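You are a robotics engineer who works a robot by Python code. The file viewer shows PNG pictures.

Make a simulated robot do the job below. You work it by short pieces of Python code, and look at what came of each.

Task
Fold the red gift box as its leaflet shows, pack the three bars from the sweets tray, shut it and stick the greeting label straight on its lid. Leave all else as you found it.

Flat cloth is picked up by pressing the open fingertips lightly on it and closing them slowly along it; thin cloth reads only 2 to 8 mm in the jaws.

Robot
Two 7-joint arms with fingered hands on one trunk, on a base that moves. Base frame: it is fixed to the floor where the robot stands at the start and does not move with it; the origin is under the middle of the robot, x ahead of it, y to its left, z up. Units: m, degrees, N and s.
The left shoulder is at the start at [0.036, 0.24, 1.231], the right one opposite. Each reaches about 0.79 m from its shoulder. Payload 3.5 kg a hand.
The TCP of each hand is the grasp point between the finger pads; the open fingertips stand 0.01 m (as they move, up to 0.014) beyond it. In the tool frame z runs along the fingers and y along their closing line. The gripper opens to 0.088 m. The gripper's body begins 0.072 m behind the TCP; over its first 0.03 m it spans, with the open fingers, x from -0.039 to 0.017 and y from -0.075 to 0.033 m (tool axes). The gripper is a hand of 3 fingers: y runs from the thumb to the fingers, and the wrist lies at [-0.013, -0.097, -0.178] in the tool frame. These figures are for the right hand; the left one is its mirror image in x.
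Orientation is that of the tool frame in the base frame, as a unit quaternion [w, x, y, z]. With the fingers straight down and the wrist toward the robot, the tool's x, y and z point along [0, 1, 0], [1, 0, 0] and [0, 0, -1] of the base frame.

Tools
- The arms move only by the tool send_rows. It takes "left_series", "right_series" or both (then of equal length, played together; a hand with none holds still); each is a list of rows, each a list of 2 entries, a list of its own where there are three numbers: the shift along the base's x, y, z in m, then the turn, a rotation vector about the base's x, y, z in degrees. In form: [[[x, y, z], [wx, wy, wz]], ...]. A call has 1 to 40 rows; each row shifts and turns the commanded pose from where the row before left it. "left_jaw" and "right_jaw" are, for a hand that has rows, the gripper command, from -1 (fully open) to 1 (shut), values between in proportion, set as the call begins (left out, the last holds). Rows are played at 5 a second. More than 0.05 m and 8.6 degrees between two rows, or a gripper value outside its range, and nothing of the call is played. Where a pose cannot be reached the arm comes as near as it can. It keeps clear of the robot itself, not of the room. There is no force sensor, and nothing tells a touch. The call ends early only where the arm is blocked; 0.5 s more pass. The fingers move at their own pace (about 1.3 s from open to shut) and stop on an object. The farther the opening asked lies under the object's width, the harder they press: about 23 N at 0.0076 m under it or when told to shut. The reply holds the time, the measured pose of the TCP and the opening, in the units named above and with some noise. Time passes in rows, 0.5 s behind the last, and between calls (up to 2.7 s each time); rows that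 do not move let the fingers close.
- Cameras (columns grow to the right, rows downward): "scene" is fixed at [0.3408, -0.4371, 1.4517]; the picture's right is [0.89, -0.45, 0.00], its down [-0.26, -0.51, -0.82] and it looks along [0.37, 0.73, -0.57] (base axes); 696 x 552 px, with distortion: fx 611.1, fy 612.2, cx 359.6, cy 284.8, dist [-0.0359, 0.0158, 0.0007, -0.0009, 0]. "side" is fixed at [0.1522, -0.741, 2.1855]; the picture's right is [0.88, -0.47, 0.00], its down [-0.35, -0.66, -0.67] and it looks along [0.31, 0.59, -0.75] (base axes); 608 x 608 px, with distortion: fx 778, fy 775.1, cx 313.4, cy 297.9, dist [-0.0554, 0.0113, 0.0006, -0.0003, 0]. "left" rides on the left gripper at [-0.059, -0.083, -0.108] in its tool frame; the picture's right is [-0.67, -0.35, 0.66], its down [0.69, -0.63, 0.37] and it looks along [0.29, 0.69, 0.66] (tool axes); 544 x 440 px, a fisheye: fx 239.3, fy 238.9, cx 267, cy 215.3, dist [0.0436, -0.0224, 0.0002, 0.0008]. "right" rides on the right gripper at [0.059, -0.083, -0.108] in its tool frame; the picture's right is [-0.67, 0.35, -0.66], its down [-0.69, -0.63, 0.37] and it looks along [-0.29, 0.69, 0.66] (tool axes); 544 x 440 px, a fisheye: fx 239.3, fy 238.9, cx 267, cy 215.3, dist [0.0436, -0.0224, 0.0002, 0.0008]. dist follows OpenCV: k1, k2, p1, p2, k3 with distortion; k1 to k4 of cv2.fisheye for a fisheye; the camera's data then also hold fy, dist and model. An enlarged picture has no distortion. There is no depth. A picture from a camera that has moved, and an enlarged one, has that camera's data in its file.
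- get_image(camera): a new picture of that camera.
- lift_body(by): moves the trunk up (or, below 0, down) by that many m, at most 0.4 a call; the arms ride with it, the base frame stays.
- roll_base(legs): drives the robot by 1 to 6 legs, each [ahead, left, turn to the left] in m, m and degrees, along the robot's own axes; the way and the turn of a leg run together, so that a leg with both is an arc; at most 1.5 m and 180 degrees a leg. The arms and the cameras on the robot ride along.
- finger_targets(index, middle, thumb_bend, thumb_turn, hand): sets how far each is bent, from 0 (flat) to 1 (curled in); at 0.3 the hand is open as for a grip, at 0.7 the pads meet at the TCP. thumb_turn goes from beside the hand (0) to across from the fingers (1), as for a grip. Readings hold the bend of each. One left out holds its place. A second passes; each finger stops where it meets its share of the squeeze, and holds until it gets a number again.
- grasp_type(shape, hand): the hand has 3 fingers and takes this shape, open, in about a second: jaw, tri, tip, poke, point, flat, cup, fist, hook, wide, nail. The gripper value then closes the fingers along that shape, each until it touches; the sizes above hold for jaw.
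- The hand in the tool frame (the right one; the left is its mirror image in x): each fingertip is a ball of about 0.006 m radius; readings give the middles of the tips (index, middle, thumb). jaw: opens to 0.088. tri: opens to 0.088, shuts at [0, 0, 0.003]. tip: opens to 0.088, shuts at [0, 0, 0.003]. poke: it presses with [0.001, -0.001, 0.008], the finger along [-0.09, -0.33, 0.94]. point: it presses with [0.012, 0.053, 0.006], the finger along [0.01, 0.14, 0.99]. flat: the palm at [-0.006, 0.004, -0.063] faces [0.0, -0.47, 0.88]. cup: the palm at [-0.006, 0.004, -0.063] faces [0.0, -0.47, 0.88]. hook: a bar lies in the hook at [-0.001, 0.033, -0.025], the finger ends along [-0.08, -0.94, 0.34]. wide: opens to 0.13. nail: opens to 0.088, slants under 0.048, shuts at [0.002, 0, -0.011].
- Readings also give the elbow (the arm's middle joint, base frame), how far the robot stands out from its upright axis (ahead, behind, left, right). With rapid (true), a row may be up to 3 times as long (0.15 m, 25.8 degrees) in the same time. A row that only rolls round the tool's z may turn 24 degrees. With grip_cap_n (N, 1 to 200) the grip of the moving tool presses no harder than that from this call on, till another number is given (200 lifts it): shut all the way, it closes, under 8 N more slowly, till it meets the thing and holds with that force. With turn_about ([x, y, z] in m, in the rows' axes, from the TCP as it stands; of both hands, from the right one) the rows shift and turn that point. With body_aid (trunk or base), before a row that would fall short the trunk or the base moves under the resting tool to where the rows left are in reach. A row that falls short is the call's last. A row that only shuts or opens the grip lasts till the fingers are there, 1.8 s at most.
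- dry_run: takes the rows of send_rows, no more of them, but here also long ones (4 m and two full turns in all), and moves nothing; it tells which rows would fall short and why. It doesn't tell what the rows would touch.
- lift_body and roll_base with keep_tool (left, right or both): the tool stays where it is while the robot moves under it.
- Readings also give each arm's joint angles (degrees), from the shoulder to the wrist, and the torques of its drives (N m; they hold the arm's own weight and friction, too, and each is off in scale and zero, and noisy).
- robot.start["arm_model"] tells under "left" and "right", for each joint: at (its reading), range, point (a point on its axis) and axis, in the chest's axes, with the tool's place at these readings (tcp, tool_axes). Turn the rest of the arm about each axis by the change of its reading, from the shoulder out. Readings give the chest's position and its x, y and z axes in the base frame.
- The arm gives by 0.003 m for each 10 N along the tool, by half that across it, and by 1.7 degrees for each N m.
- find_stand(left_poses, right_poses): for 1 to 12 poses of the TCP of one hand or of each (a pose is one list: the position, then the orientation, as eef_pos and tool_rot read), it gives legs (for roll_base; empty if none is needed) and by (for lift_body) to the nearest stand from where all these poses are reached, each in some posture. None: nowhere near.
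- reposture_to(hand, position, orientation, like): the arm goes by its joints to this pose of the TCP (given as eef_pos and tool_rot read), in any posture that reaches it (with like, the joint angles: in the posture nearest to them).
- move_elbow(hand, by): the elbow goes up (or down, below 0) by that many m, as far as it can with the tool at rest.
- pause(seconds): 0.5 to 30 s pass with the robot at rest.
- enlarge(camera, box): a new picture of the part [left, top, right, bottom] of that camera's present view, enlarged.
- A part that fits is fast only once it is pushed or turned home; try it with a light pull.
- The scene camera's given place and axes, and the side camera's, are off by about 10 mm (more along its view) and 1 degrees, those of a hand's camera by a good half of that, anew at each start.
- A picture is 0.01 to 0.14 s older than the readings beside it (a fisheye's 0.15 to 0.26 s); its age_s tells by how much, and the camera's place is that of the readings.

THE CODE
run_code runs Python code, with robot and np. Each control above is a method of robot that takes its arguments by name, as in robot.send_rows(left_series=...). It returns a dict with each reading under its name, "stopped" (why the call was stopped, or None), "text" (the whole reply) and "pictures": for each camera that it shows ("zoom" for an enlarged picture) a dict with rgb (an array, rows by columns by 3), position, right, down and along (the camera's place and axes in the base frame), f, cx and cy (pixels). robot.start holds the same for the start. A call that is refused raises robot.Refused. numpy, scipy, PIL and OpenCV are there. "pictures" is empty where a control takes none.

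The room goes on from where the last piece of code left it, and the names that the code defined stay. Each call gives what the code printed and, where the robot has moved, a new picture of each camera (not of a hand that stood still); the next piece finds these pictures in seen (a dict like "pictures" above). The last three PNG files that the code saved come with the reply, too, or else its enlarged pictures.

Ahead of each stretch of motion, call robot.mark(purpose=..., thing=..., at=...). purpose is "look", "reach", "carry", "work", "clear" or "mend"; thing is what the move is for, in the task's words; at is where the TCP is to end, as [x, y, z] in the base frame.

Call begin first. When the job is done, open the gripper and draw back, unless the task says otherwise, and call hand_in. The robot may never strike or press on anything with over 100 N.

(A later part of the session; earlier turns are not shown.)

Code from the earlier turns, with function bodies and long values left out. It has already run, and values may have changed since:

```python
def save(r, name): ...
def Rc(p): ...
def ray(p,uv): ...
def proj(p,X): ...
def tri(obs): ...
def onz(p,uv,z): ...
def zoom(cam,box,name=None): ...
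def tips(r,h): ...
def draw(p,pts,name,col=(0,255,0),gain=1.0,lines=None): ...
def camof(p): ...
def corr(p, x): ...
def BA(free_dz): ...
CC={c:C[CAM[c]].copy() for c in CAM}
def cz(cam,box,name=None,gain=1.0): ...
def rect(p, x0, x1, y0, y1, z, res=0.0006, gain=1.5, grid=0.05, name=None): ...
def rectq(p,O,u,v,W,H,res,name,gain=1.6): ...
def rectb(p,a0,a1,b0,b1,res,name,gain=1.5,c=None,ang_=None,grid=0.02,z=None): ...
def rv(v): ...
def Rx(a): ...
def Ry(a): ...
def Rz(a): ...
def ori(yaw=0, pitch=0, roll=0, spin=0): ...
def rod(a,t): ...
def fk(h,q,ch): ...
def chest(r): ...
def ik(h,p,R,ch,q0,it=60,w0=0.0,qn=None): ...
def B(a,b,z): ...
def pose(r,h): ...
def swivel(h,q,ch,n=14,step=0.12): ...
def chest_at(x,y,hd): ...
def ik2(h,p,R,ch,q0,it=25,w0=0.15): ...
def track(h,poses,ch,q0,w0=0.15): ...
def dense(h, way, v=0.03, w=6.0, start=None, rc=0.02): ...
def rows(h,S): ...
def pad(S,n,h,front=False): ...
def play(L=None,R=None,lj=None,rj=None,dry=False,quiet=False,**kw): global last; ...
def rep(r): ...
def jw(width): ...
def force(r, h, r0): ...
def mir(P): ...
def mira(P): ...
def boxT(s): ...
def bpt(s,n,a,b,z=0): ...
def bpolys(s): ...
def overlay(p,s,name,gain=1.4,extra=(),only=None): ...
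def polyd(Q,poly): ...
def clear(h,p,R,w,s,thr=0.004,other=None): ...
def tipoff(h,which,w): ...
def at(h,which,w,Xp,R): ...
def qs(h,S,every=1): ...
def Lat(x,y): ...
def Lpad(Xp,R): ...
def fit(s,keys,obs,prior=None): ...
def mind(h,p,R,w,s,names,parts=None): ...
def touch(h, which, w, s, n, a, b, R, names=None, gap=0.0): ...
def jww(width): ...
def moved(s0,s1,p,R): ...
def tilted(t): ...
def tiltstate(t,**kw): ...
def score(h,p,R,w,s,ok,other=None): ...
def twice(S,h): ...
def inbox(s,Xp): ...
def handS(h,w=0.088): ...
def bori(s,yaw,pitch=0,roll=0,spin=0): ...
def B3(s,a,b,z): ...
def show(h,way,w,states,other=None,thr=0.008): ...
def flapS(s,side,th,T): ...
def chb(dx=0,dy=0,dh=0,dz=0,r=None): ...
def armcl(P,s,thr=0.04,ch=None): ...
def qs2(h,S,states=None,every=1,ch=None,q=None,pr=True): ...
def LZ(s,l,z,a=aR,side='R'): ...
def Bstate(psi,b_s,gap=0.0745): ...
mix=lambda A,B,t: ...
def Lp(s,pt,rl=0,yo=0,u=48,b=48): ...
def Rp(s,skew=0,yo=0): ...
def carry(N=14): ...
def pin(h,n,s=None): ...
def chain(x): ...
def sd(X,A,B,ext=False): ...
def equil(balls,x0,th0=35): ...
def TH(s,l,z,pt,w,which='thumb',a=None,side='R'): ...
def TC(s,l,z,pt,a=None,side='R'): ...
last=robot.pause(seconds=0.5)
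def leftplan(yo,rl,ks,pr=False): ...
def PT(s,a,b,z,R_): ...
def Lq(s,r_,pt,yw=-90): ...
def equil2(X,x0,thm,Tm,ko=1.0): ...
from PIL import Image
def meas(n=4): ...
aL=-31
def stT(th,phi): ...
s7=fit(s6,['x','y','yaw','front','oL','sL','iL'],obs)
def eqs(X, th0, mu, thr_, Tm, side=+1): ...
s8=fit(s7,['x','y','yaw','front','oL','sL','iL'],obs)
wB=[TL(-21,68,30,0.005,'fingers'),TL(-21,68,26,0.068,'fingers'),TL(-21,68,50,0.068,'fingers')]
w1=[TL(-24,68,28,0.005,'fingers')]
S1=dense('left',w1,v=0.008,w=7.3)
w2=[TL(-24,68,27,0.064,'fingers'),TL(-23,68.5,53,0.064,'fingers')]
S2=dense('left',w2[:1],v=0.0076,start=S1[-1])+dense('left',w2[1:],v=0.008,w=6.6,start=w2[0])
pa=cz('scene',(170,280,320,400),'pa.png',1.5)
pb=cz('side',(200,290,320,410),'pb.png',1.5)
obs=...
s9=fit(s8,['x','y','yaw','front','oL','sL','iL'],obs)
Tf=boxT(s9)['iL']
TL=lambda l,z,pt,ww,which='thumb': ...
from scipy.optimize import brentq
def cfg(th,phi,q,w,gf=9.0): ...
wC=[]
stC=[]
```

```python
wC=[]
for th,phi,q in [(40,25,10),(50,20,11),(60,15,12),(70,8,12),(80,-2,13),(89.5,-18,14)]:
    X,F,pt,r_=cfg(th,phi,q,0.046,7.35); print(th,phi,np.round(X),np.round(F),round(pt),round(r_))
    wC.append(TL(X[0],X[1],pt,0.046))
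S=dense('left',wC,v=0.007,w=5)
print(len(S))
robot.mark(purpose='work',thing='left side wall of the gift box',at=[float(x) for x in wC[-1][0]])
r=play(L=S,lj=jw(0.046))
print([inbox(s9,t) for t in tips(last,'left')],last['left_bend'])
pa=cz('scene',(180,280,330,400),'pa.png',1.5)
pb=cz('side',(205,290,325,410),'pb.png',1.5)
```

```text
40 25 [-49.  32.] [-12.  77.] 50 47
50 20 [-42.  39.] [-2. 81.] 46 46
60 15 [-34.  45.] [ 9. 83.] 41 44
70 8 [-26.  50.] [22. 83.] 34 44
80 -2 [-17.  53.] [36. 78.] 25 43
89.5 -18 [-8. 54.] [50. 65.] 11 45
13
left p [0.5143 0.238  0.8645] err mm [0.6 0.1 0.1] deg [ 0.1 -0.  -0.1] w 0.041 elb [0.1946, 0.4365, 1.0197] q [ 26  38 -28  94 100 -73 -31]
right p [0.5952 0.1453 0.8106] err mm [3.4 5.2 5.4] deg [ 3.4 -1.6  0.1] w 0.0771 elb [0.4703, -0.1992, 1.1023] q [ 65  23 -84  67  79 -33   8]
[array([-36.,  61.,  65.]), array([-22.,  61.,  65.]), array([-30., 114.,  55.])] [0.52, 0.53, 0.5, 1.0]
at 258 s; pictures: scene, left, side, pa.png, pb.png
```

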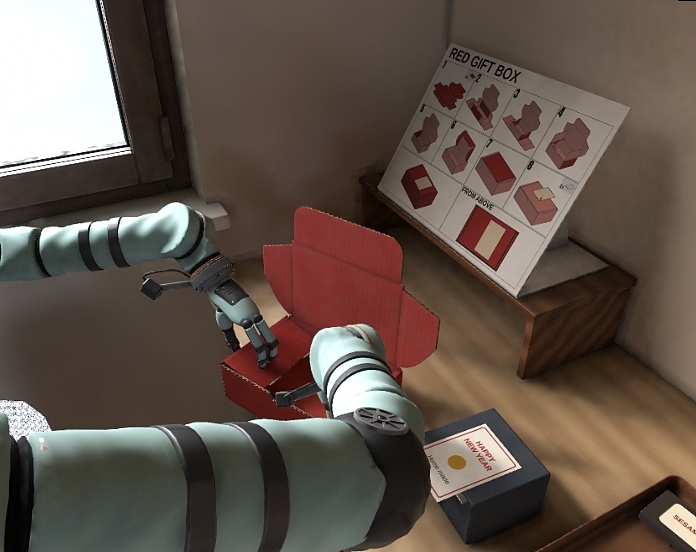

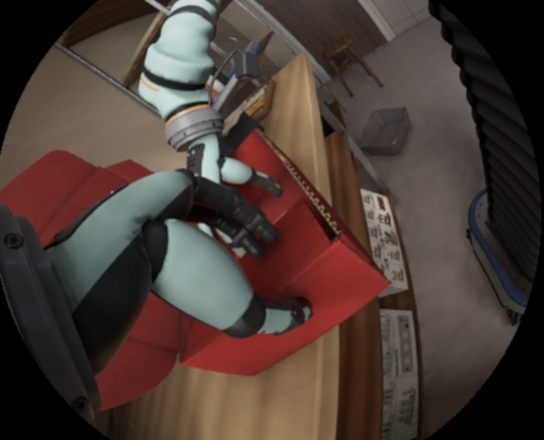

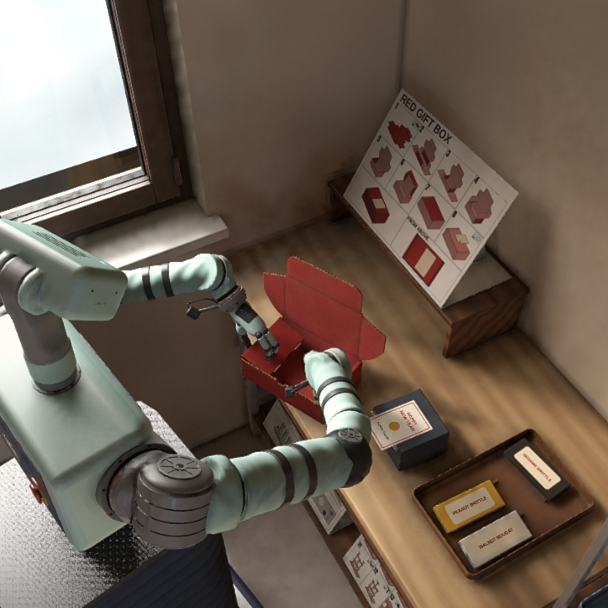

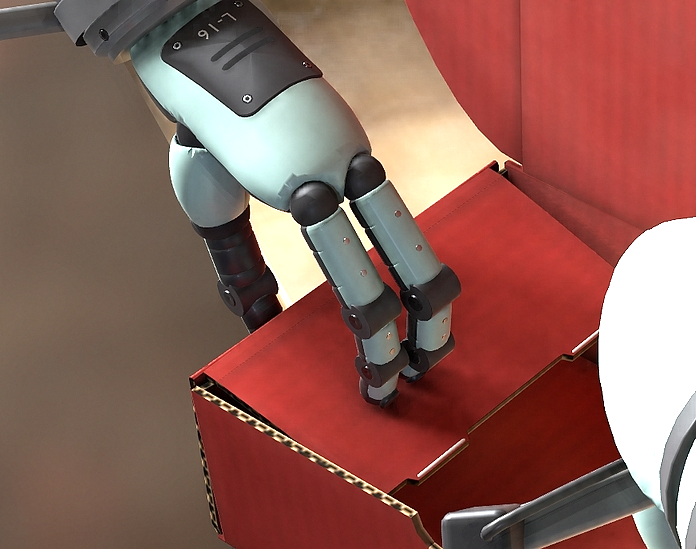

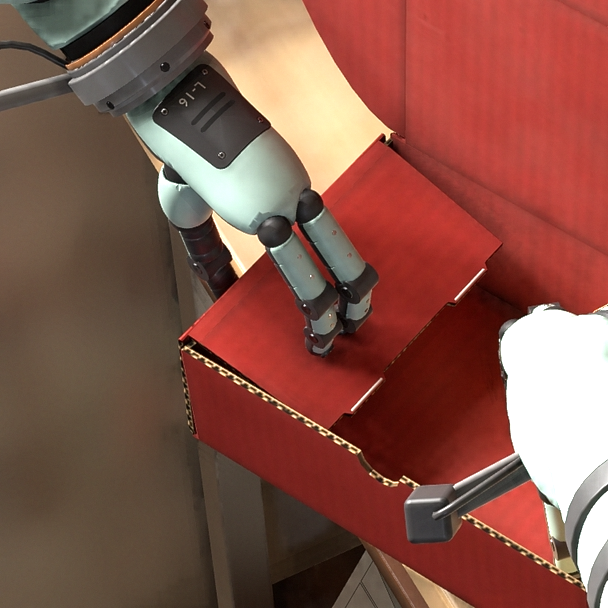

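```python
TCL=lambda l,z,pt: TC(s9,l,z,pt,a=aL,side='L')
w3=[TL(-7.5,51,2,0.041),TCL(13,45,-4)]
S3=dense('left',w3,v=0.004,w=4)
w4=[TCL(3.5,33,-2)]
S4=dense('left',w4,v=0.003,start=S3[-1])
print(len(S3),len(S4))
show('left',w3[1:],0.028,[flapS(s9,'L',90,150)],other=(*pose(last,'right'),0.077))
show('left',w4,0.009,[flapS(s9,'L',90,180)],other=(*pose(last,'right'),0.077))
robot.mark(purpose='work',thing='left inner flap of the gift box',at=[float(x) for x in w4[-1][0]])
r=play(L=S3,lj=jw(0.030),quiet=True)
print([inbox(s9,t) for t in tips(last,'left')],last['left_bend'],last['left_width'])
r=play(L=pad(S4,len(S4)+2,'left'),lj=1)
print([inbox(s9,t) for t in tips(last,'left')],last['left_bend'])
pa=cz('scene',(180,280,330,400),'pa.png',1.8)
pb=cz('side',(205,290,325,410),'pb.png',1.8)
```

```text
5 6
[0.511 0.244 0.85 ] [[-36, 74, 44], [-22, 74, 44], [-31, 114, 46]] {'thumb-eFL': 0, 'thumb-oL': 0, 'thumb-sL': 5, 'index-iL': 3, 'middle-iL': 3}
[0.506 0.253 0.838] [[-36, 93, 33], [-22, 93, 33], [-31, 114, 33]] {'index-eFL': 7, 'middle-eFL': 8, 'thumb-eFL': 0, 'index-oL': 7, 'middle-oL': 7, 'thumb-oL': 0, 'index-iL': 0, 'middle-iL': 0, 'thumb-iL': 6}
[array([-35.,  73.,  44.]), array([-21.,  73.,  44.]), array([-31., 113.,  48.])] [0.57, 0.57, 0.57, 1.0] 0.0293
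left p [0.5069 0.2489 0.8391] err mm [ 0.7 -3.9  1.1] deg [-0.1 -0.1 -0.2] w 0.0237 elb [0.2104, 0.4407, 1.0277] q [ 30  40 -35  93  92 -78 -21]
right p [0.5946 0.1432 0.8111] err mm [2.8 3.1 5.9] deg [ 3.2 -1.2  0.3] w 0.0771 elb [0.4766, -0.197, 1.1058] q [ 65  23 -84  67  80 -33   8]
[array([-36.,  82.,  33.]), array([-23.,  81.,  34.]), array([-32., 112.,  36.])] [0.6, 0.6, 0.61, 1.0]
at 262 s; pictures: scene, left, side, pa.png, pb.png
```

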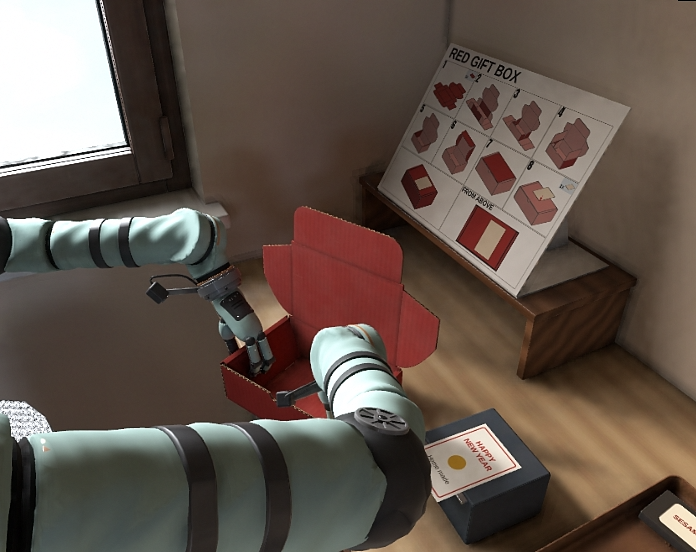

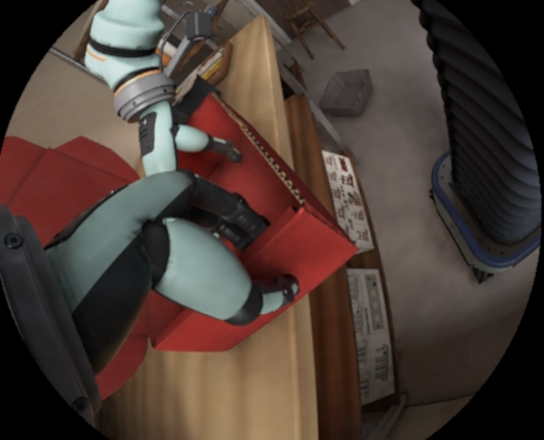

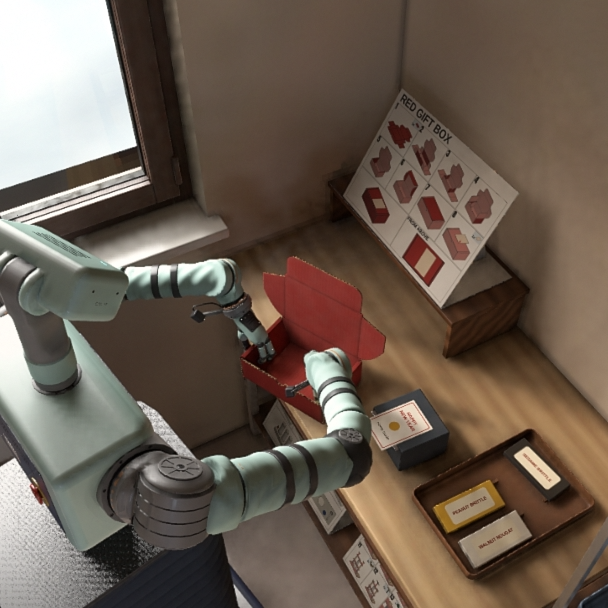

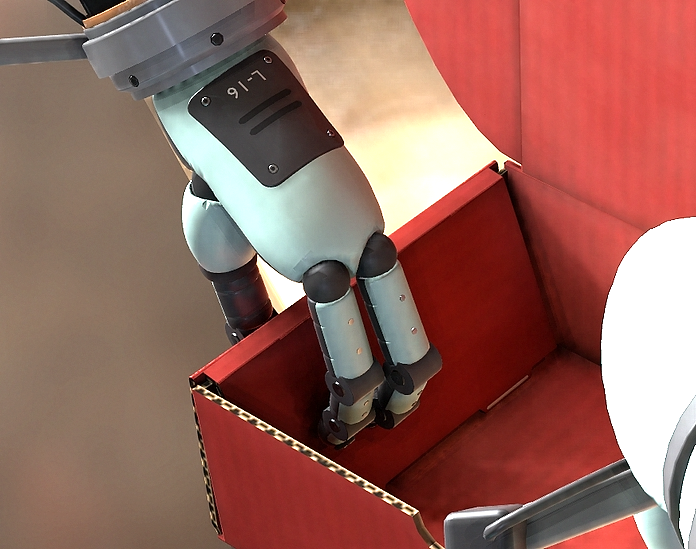

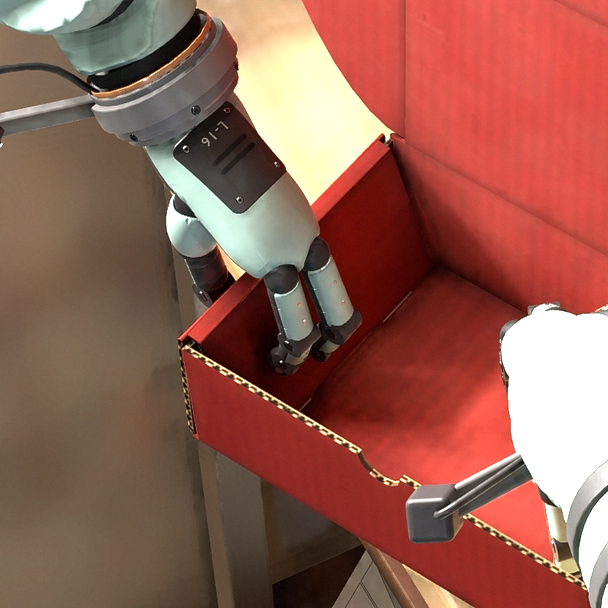

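```python
print(last['left_joint torques'])
w5=[TCL(5,40,5)]
S5=dense('left',w5,v=0.0025,w=2.4)
robot.mark(purpose='work',thing='tabs of the left inner flap',at=[float(x) for x in w5[-1][0]])
r=play(L=pad(S5,len(S5)+3,'left'))
print([inbox(s9,t) for t in tips(last,'left')],last['left_bend'],last['left_joint torques'])
pa=cz('scene',(180,280,330,400),'pa.png',1.8)
pb=cz('side',(205,290,325,410),'pb.png',1.8)
```

```text
[4.53, 7.6, 2.01, 0.62, -0.8, -1.34, -0.11]
left p [0.5068 0.2514 0.8416] err mm [ 0.1 -0.4 -3.4] deg [ 0.2  0.3 -0.4] w 0.0181 elb [0.1966, 0.4412, 1.0219] q [ 27  40 -32  92  97 -74 -29]
right p [0.5961 0.1443 0.811 ] err mm [4.3 4.2 5.8] deg [ 3.4 -1.4  0.3] w 0.0767 elb [0.4756, -0.1957, 1.1071] q [ 65  23 -84  68  80 -33   8]
[array([-37.,  87.,  37.]), array([-22.,  86.,  38.]), array([-32., 113.,  38.])] [0.62, 0.61, 0.62, 1.0] [10.47, 5.99, 6.1, 4.32, 0.48, 0.36, 0.04]
at 265 s; pictures: scene, left, side, pa.png, pb.png
```

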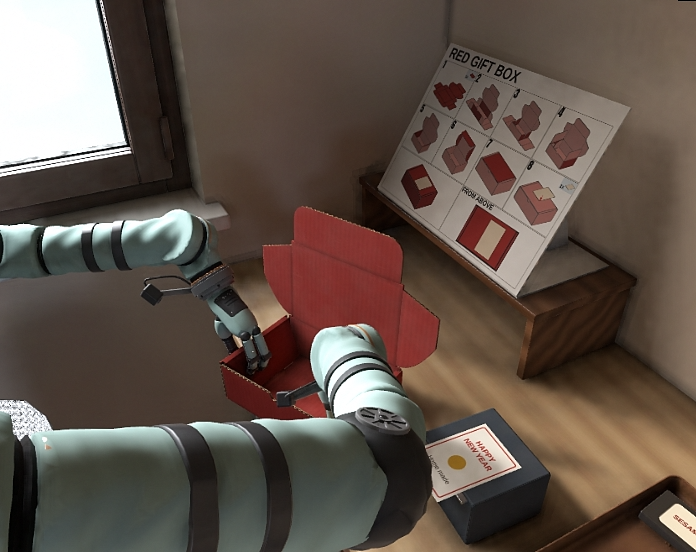

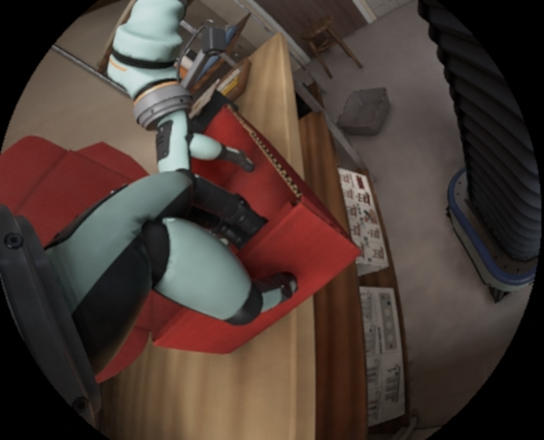

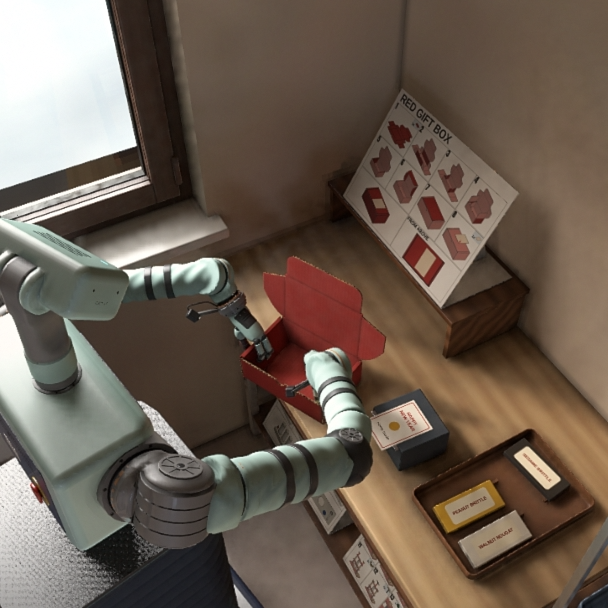

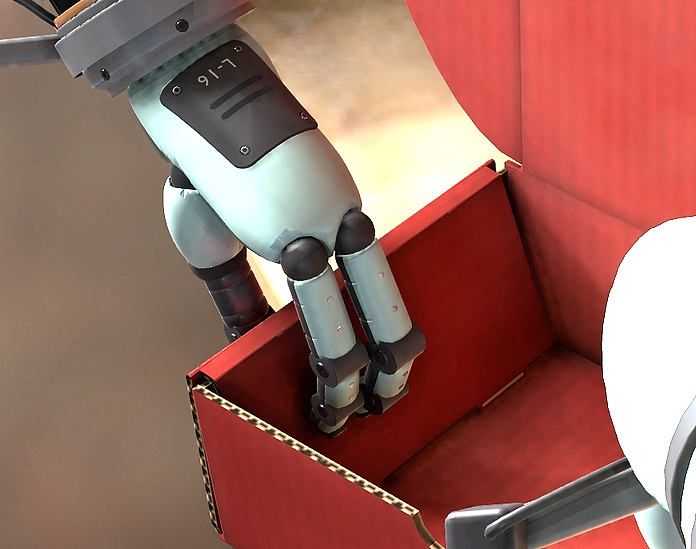

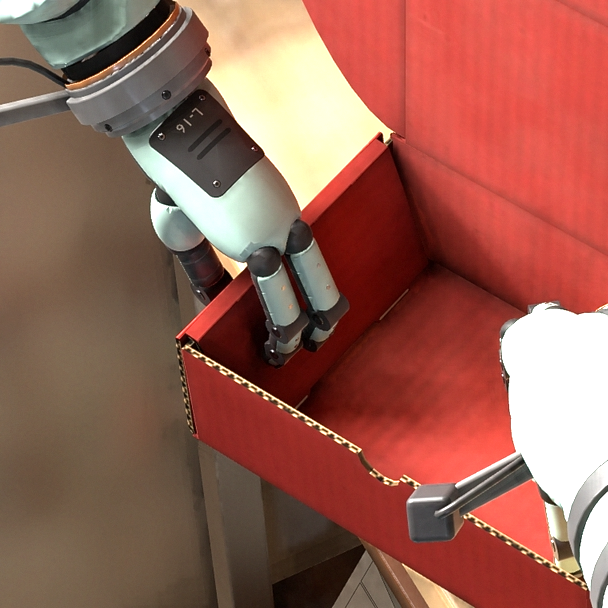

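```python
w5=[TCL(4.5,41,12)]
S5=dense('left',w5,v=0.0025,w=2.4)
r=play(L=pad(S5,len(S5)+3,'left'))
print([inbox(s9,t) for t in tips(last,'left')],last['left_bend'],last['left_joint torques'])
pa=cz('scene',(180,280,330,400),'pa.png',1.8)
pb=cz('side',(205,290,325,410),'pb.png',1.8)
```

```text
left p [0.506  0.2506 0.8427] err mm [-0.4 -1.9 -3.2] deg [-0.1  0.3 -0.3] w 0.0151 elb [0.1805, 0.4385, 1.0115] q [ 24  38 -28  90 103 -71 -38]
right p [0.5958 0.1441 0.8111] err mm [4.  4.  5.9] deg [ 3.4 -1.4  0.3] w 0.0768 elb [0.4765, -0.1946, 1.1057] q [ 65  23 -84  67  80 -33   8]
[array([-36.,  87.,  41.]), array([-23.,  87.,  41.]), array([-32., 114.,  37.])] [0.63, 0.63, 0.63, 1.0] [9.95, 6.88, 6.43, 4.15, 0.39, 0.66, 0.0]
at 269 s; pictures: scene, left, side, pa.png, pb.png
```

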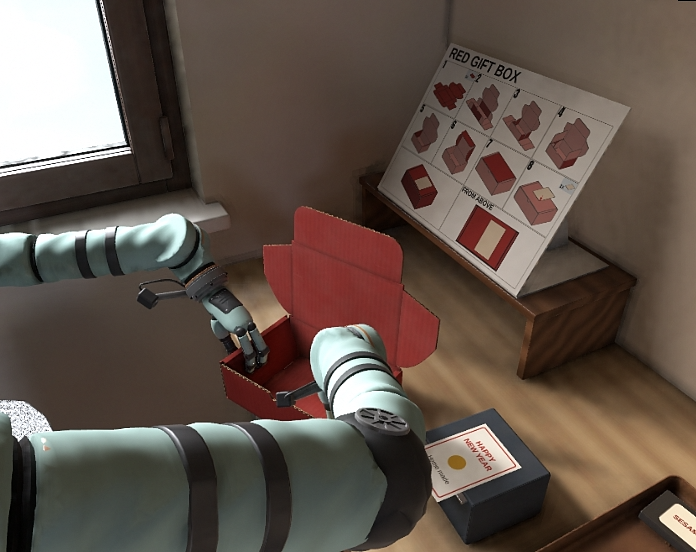

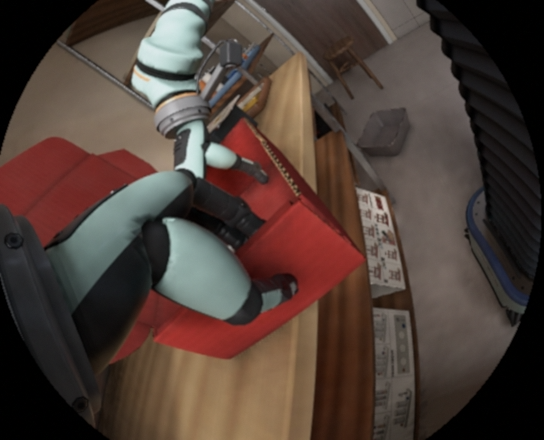

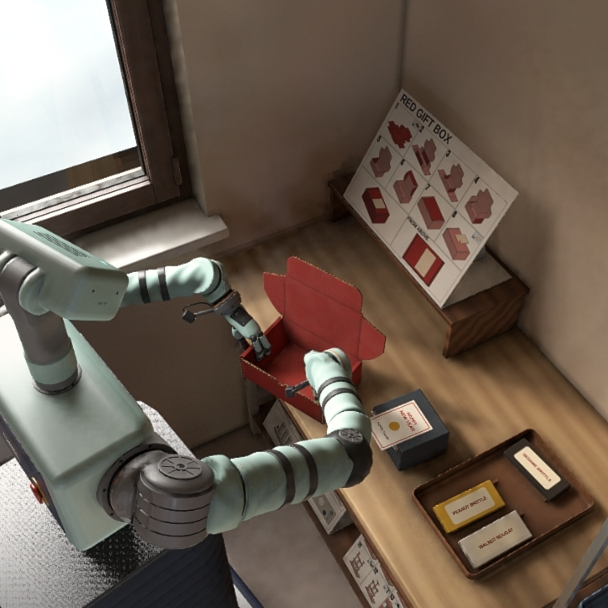

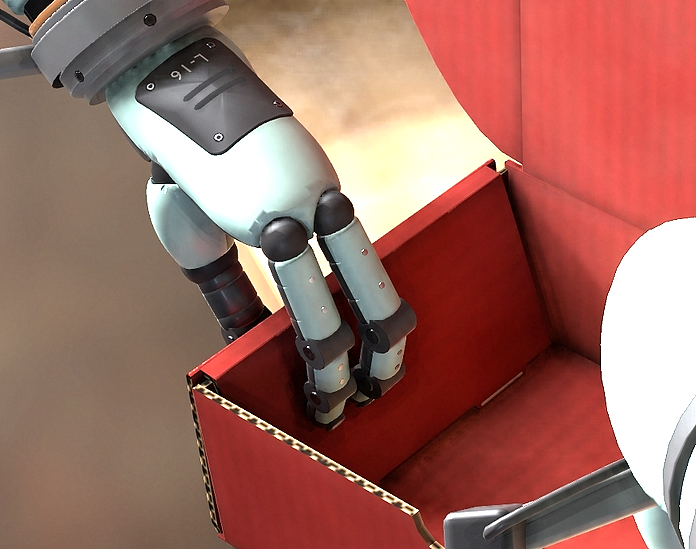

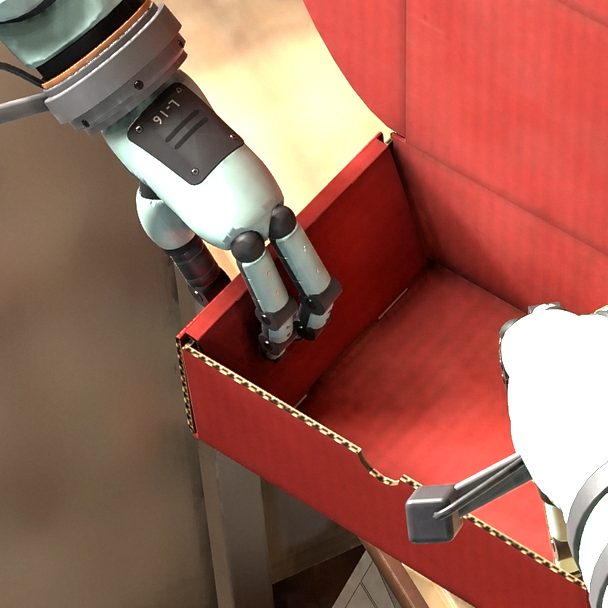

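```python
pc=cz('scene',(255,300,315,375),'pc.png',2.2)
pd=cz('scene',(212,345,262,395),'pd.png',2.0)
pe=cz('side',(255,310,305,365),'pe.png',2.2)
for p,uv in [(pa,(552,343)),(pa,(482,406)),(pa,(522,374)),(pb,(428,262)),(pb,(379,318)),(pb,(406,290)),(pb,(297,408))]:
    print(inbox(s9,onz(p,uv,0.805)))
print(inbox(s9,tri([(pa,(552,343)),(pb,(428,262))])[0]))
```

```text
[65. 82.  3.]
[26. 80.  3.]
[46. 80.  3.]
[64. 81.  3.]
[26. 80.  3.]
[46. 79.  3.]
[-34.  79.   3.]
[62. 79.  7.]
at 271 s; pictures: pc.png, pd.png, pe.png
```

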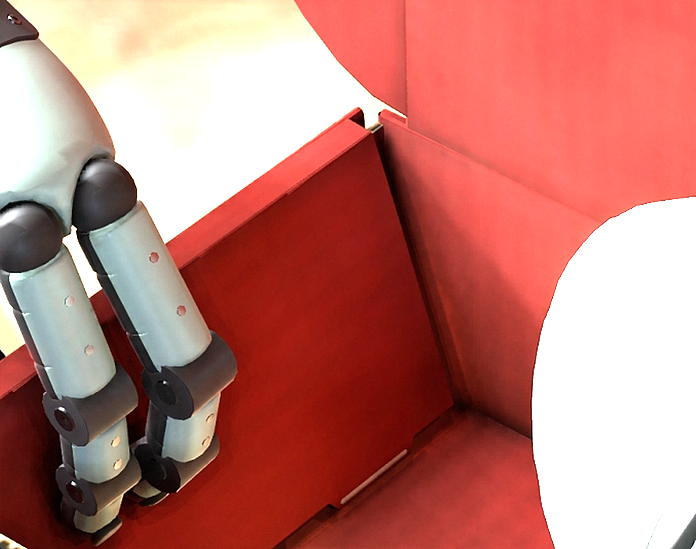

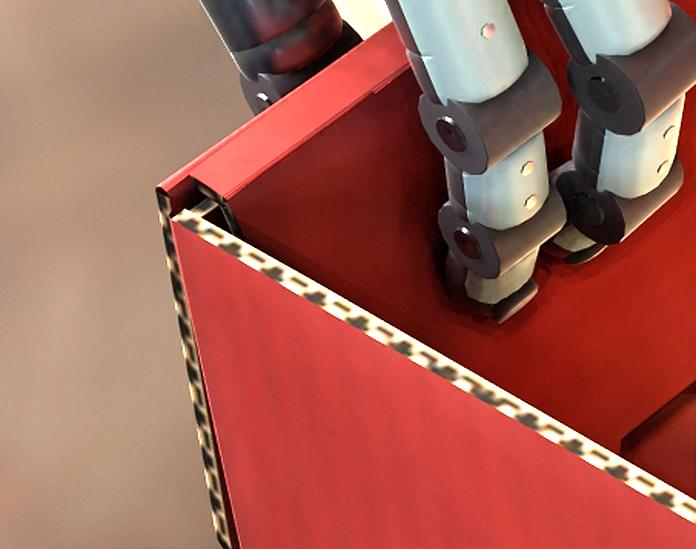

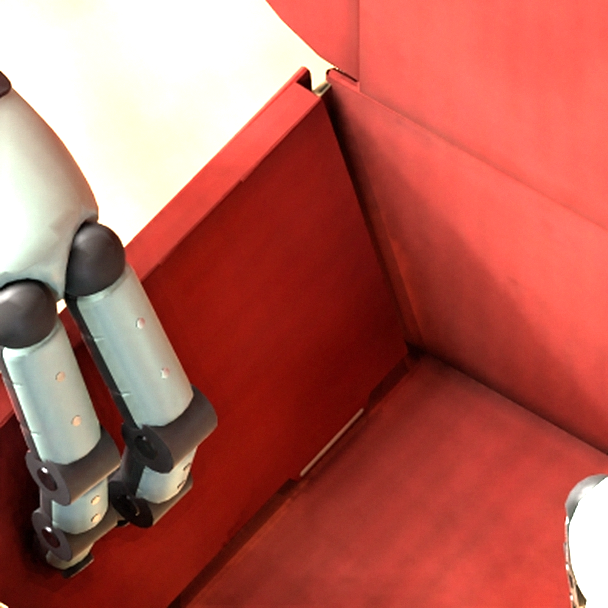

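```python
pl=cz('left',(180,105,310,235),'pl.png',2.0)
overlay(pl,flapS(flapS(s9,'L',90,162),'R',90,180),'ol.png',gain=2.0,only=['floor','iR','oR','front'])
r=robot.get_image(camera='right'); pr=corr(r['pictures']['right'],CC['right'])
Image.fromarray(np.clip(pr['rgb']*1.6,0,255).astype(np.uint8)).resize((1088,880)).save('pr.png')
```

```text
at 274 s; pictures: pl.png, ol.png, pr.png
```

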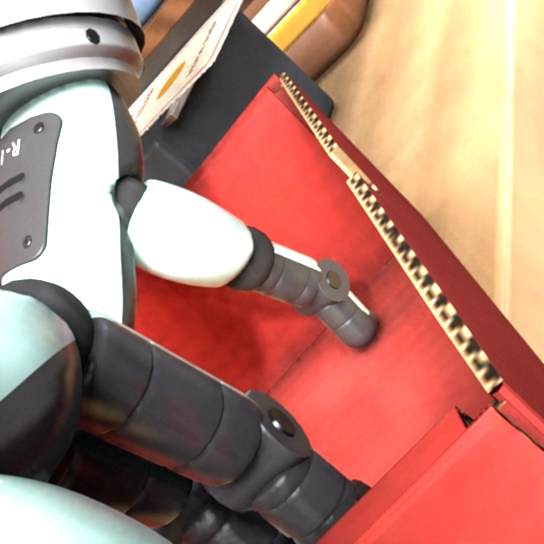

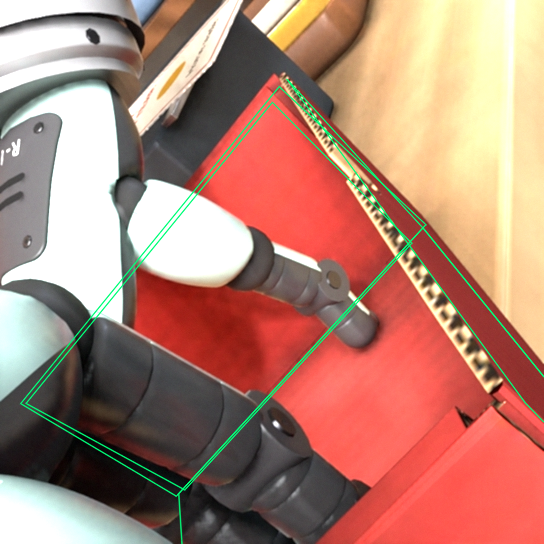

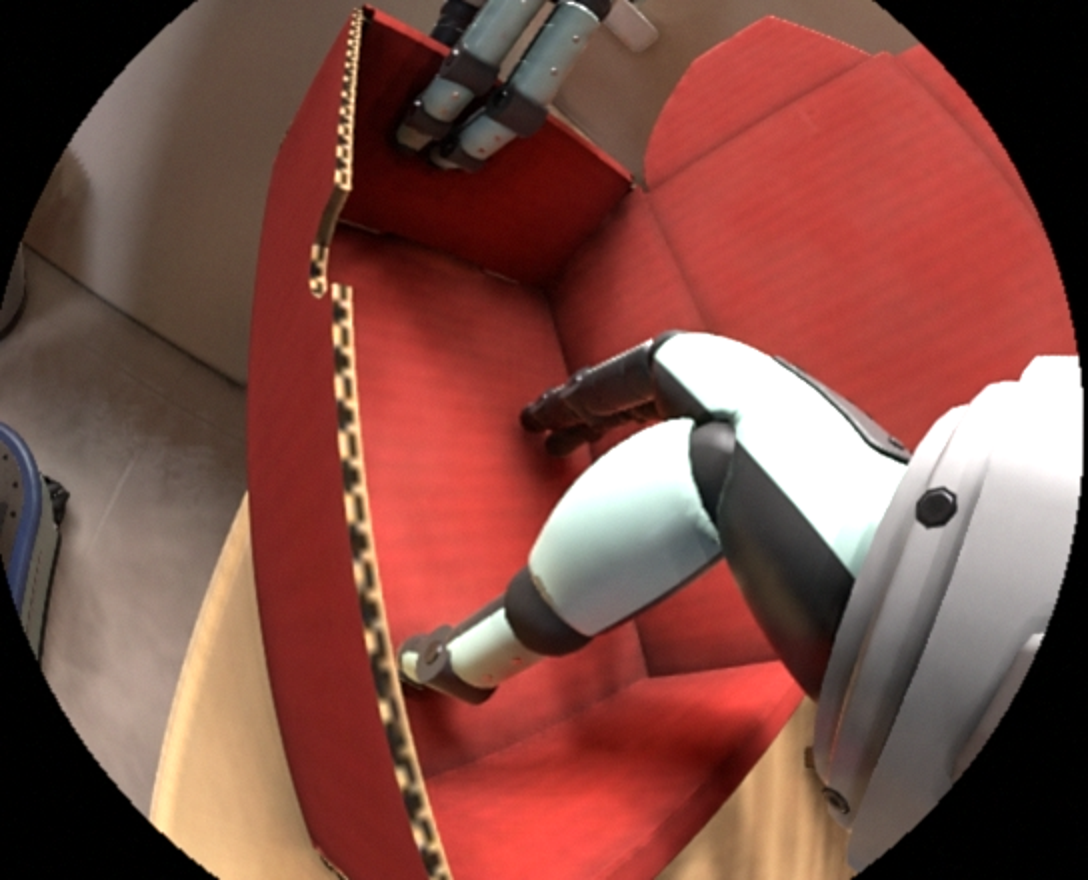

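```python
sK=dict(s9,oL=89,sL=92,iL=71)
print(inbox(sK,bpt(sK,'iL',-31,251)))
for l,z,pt,w in [(12,24,-15,0.028),(12,20,-12,0.028),(12,18,-8,0.028),(12,22,-20,0.028),(12,18,0,0.028)]:
    print(l,z,pt); show('left',[TCL(l,z,pt)],w,[sK],other=(*pose(last,'right'),0.077),thr=0.006)
sK2=dict(s9,oL=90,sL=70,iL=110)
for l,z,pt,w in [(3.5,24,-8,0.009),(3.5,22,0,0.009),(3.5,24,5,0.009)]:
    print(l,z,pt); show('left',[TCL(l,z,pt)],w,[sK2],other=(*pose(last,'right'),0.077),thr=0.006)
S=dense('left',[TCL(12,40,5),TCL(12,22,-15)],v=0.006,w=6)
qs2('left',S,s9); play(L=S,dry=True)
```

```text
[-31.  80.   2.]
12 24 -15
[0.51  0.245 0.829] [[-36, 75, 19], [-22, 75, 19], [-31, 115, 29]] {'thumb-eFL': -2, 'thumb-oL': -3, 'thumb-sL': -3, 'index-iL': 2, 'middle-iL': 2, 'thumb-iL': 3, 'HANDS middle-index': 48}
12 20 -12
[0.51  0.245 0.825] [[-36, 75, 16], [-22, 75, 16], [-31, 115, 24]] {'thumb-eFL': 0, 'thumb-oL': -2, 'thumb-sL': -2, 'index-iL': 2, 'middle-iL': 2, 'thumb-iL': 4, 'HANDS middle-index': 49}
12 18 -8
[0.51  0.245 0.823] [[-36, 75, 15], [-22, 75, 15], [-31, 115, 21]] {'thumb-eFL': 1, 'thumb-oL': -1, 'thumb-sL': -1, 'index-iL': 2, 'middle-iL': 2, 'thumb-iL': 5}
12 22 -20
[0.51  0.244 0.827] [[-36, 76, 15], [-22, 76, 15], [-31, 114, 29]] {'thumb-eFL': -5, 'thumb-oL': -7, 'thumb-sL': -7, 'index-iL': 1, 'middle-iL': 1, 'thumb-iL': -1, 'HANDS middle-index': 46}
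12 18 0
[0.51  0.245 0.823] [[-36, 75, 18], [-22, 75, 18], [-31, 115, 18]] {'thumb-eFL': 1, 'thumb-oL': 1, 'thumb-sL': 6, 'index-iL': 3, 'middle-iL': 3}
3.5 24 -8
[0.506 0.253 0.829] [[-36, 93, 23], [-22, 93, 23], [-31, 114, 25]] {'thumb-eFL': 0, 'thumb-oL': 0, 'index-iL': 1, 'middle-iL': 1, 'thumb-iL': 6}
3.5 22 0
[0.506 0.253 0.827] [[-36, 93, 22], [-22, 93, 22], [-31, 114, 22]] {'thumb-eFL': 0, 'thumb-oL': 0, 'index-iL': 1, 'middle-iL': 1, 'thumb-iL': 6}
3.5 24 5
[0.506 0.253 0.829] [[-36, 93, 25], [-22, 93, 25], [-31, 114, 23]] {'thumb-eFL': 0, 'thumb-oL': 0, 'index-iL': 1, 'middle-iL': 1, 'thumb-iL': 6}
0 [0.509 0.248 0.845] [ 27  41 -33  92  99 -70 -32] err 0.000 elb [0.19 0.44 1.03] wr [0.47 0.36 1.01] {}
1 [0.51  0.245 0.842] [ 31  42 -38  92  95 -70 -26] err 0.000 elb [0.21 0.45 1.04] wr [0.48 0.34 1.02] {}
2 [0.51  0.245 0.837] [ 35  42 -43  92  93 -72 -20] err 0.000 elb [0.22 0.45 1.05] wr [0.48 0.33 1.02] {}
3 [0.51  0.245 0.832] [ 39  42 -48  91  90 -75 -14] err 0.000 elb [0.24 0.44 1.06] wr [0.49 0.31 1.02] {}
4 [0.51  0.245 0.827] [ 42  41 -52  89  89 -78  -9] err 0.000 elb [0.26 0.44 1.06] wr [0.5  0.29 1.02] {}
5 rows; every row is in reach
left fingertips at the last pose, as now bent (base frame): [[0.511, 0.232, 0.819], [0.524, 0.237, 0.819], [0.505, 0.255, 0.827]]
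at 276 s; pictures: scene, side
```

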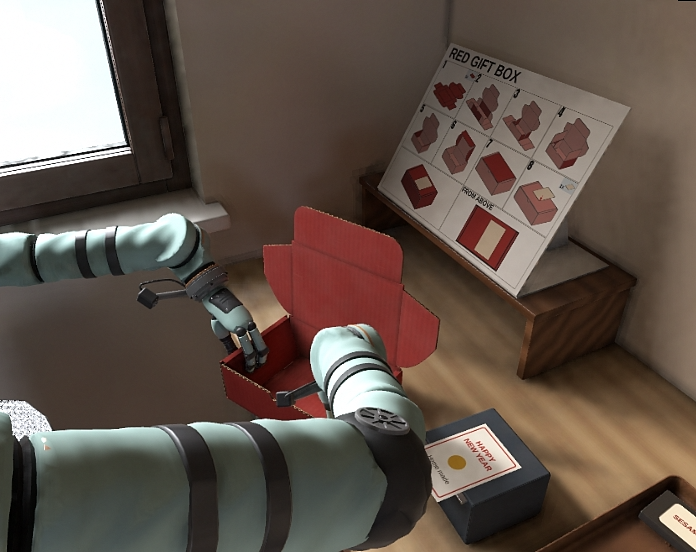

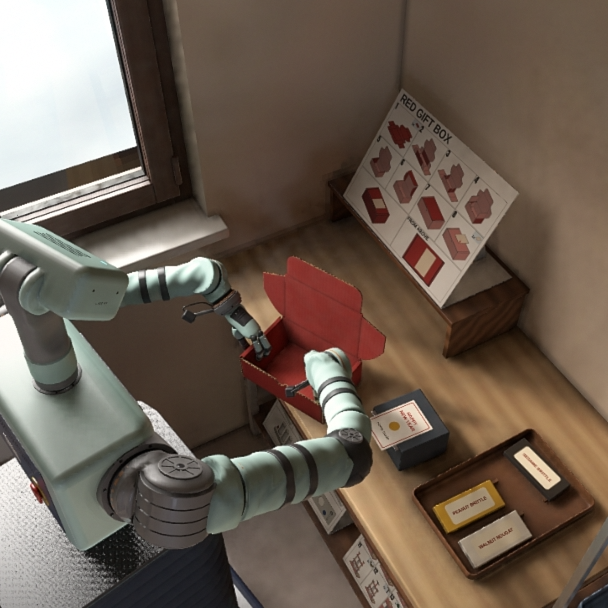

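```python
Sa=dense('left',[TCL(7,38,11)],v=0.002)+dense('left',[TCL(12,35,6),TCL(12.5,17,-9)],v=0.005,w=5,start=TCL(7,38,11))
robot.mark(purpose='work',thing='tabs of the left inner flap',at=[float(x) for x in Sa[-1][0]])
r=play(L=Sa,lj=jw(0.031))
print([inbox(s9,t) for t in tips(last,'left')],last['left_bend'],last['left_joint torques'])
Sb=dense('left',[TCL(10.5,17,-9)],v=0.001)+dense('left',[TCL(8,22,-6)],v=0.0015,start=TCL(10.5,17,-9))
r=play(L=pad(Sb,len(Sb)+2,'left'),lj=1)
print([inbox(s9,t) for t in tips(last,'left')],last['left_bend'],last['left_joint torques'])
pa=cz('scene',(180,280,330,400),'pa.png',1.8)
pb=cz('side',(205,290,325,410),'pb.png',1.8)
```

```text
left p [0.5115 0.2441 0.8205] err mm [ 1.1 -0.3 -1.5] deg [-0.1  0.3 -0.2] w 0.0346 elb [0.2366, 0.4267, 1.0306] q [ 34  37 -41  89  88 -80 -16]
right p [0.5958 0.1442 0.811 ] err mm [4.  4.1 5.8] deg [ 3.4 -1.5  0.1] w 0.0769 elb [0.4727, -0.1958, 1.1039] q [ 65  23 -84  67  80 -33   8]
[array([-35.,  70.,  12.]), array([-22.,  70.,  12.]), array([-30., 115.,  21.])] [0.55, 0.54, 0.56, 1.0] [9.57, 4.07, 4.2, 3.16, 0.16, 0.29, 0.0]
left p [0.5083 0.2523 0.8237] err mm [-0.   3.7 -3.3] deg [ 0.1  0.6 -0.2] w 0.0173 elb [0.2223, 0.4345, 1.0301] q [ 33  38 -39  90  90 -78 -19]
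right p [0.5961 0.1448 0.811 ] err mm [4.3 4.7 5.8] deg [ 3.4 -1.6  0.1] w 0.0767 elb [0.4773, -0.1967, 1.1029] q [ 65  23 -84  67  79 -33   8]
[array([-33.,  90.,  18.]), array([-20.,  89.,  19.]), array([-29., 113.,  20.])] [0.66, 0.65, 0.64, 1.0] [14.07, 2.08, 7.13, 6.06, 1.02, 1.76, 0.12]
at 281 s; pictures: scene, left, side, pa.png, pb.png
```

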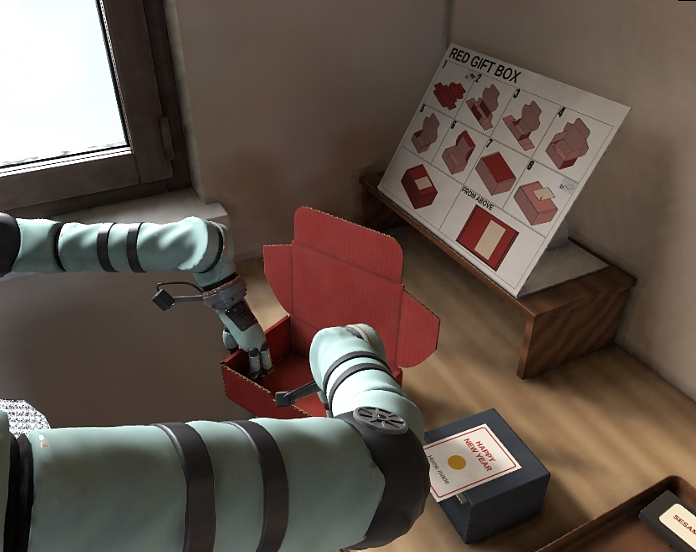

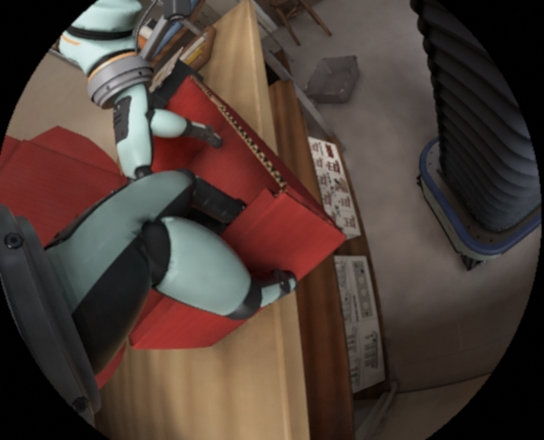

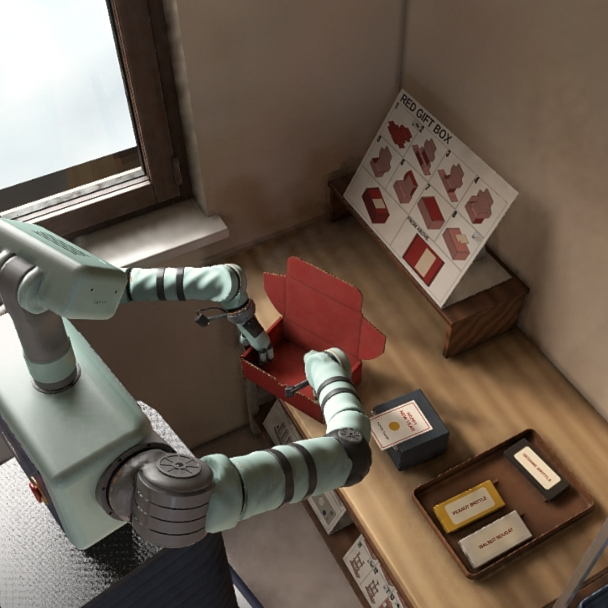

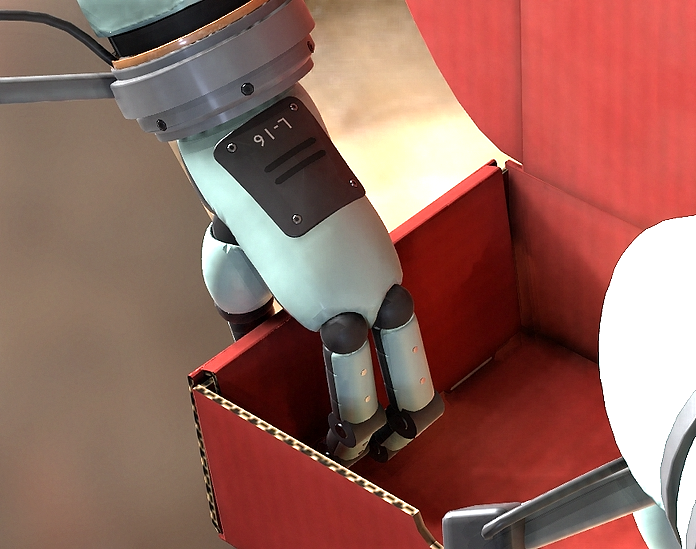

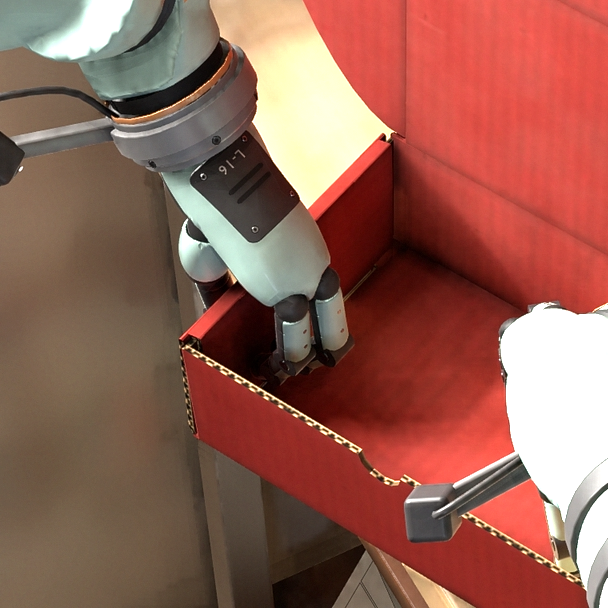

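```python
Sb=dense('left',[TCL(2.5,23,-2)],v=0.0015,w=1.5)
r=play(L=pad(Sb,len(Sb)+2,'left'))
print([inbox(s9,t) for t in tips(last,'left')],last['left_bend'],last['left_joint torques'])
pa=cz('scene',(180,280,330,400),'pa.png',1.8)
pc=cz('scene',(255,300,315,375),'pc.png',2.2)
pb=cz('side',(205,290,325,410),'pb.png',1.8)
```

```text
left p [0.5073 0.2552 0.8241] err mm [ 1.5  1.5 -3.9] deg [-0.2  0.4 -0.1] w 0.0092 elb [0.2118, 0.4362, 1.0274] q [ 30  39 -36  90  92 -75 -24]
right p [0.5963 0.1442 0.8112] err mm [4.5 4.1 6. ] deg [ 3.5 -1.6  0. ] w 0.0771 elb [0.4734, -0.1991, 1.1055] q [ 65  23 -84  68  79 -33   8]
[array([-34.,  97.,  20.]), array([-20.,  96.,  21.]), array([-29., 112.,  21.])] [0.7, 0.69, 0.67, 1.0] [13.35, 4.02, 6.73, 5.55, 0.85, 1.35, 0.09]
at 286 s; pictures: scene, left, side, pa.png, pc.png, pb.png
```

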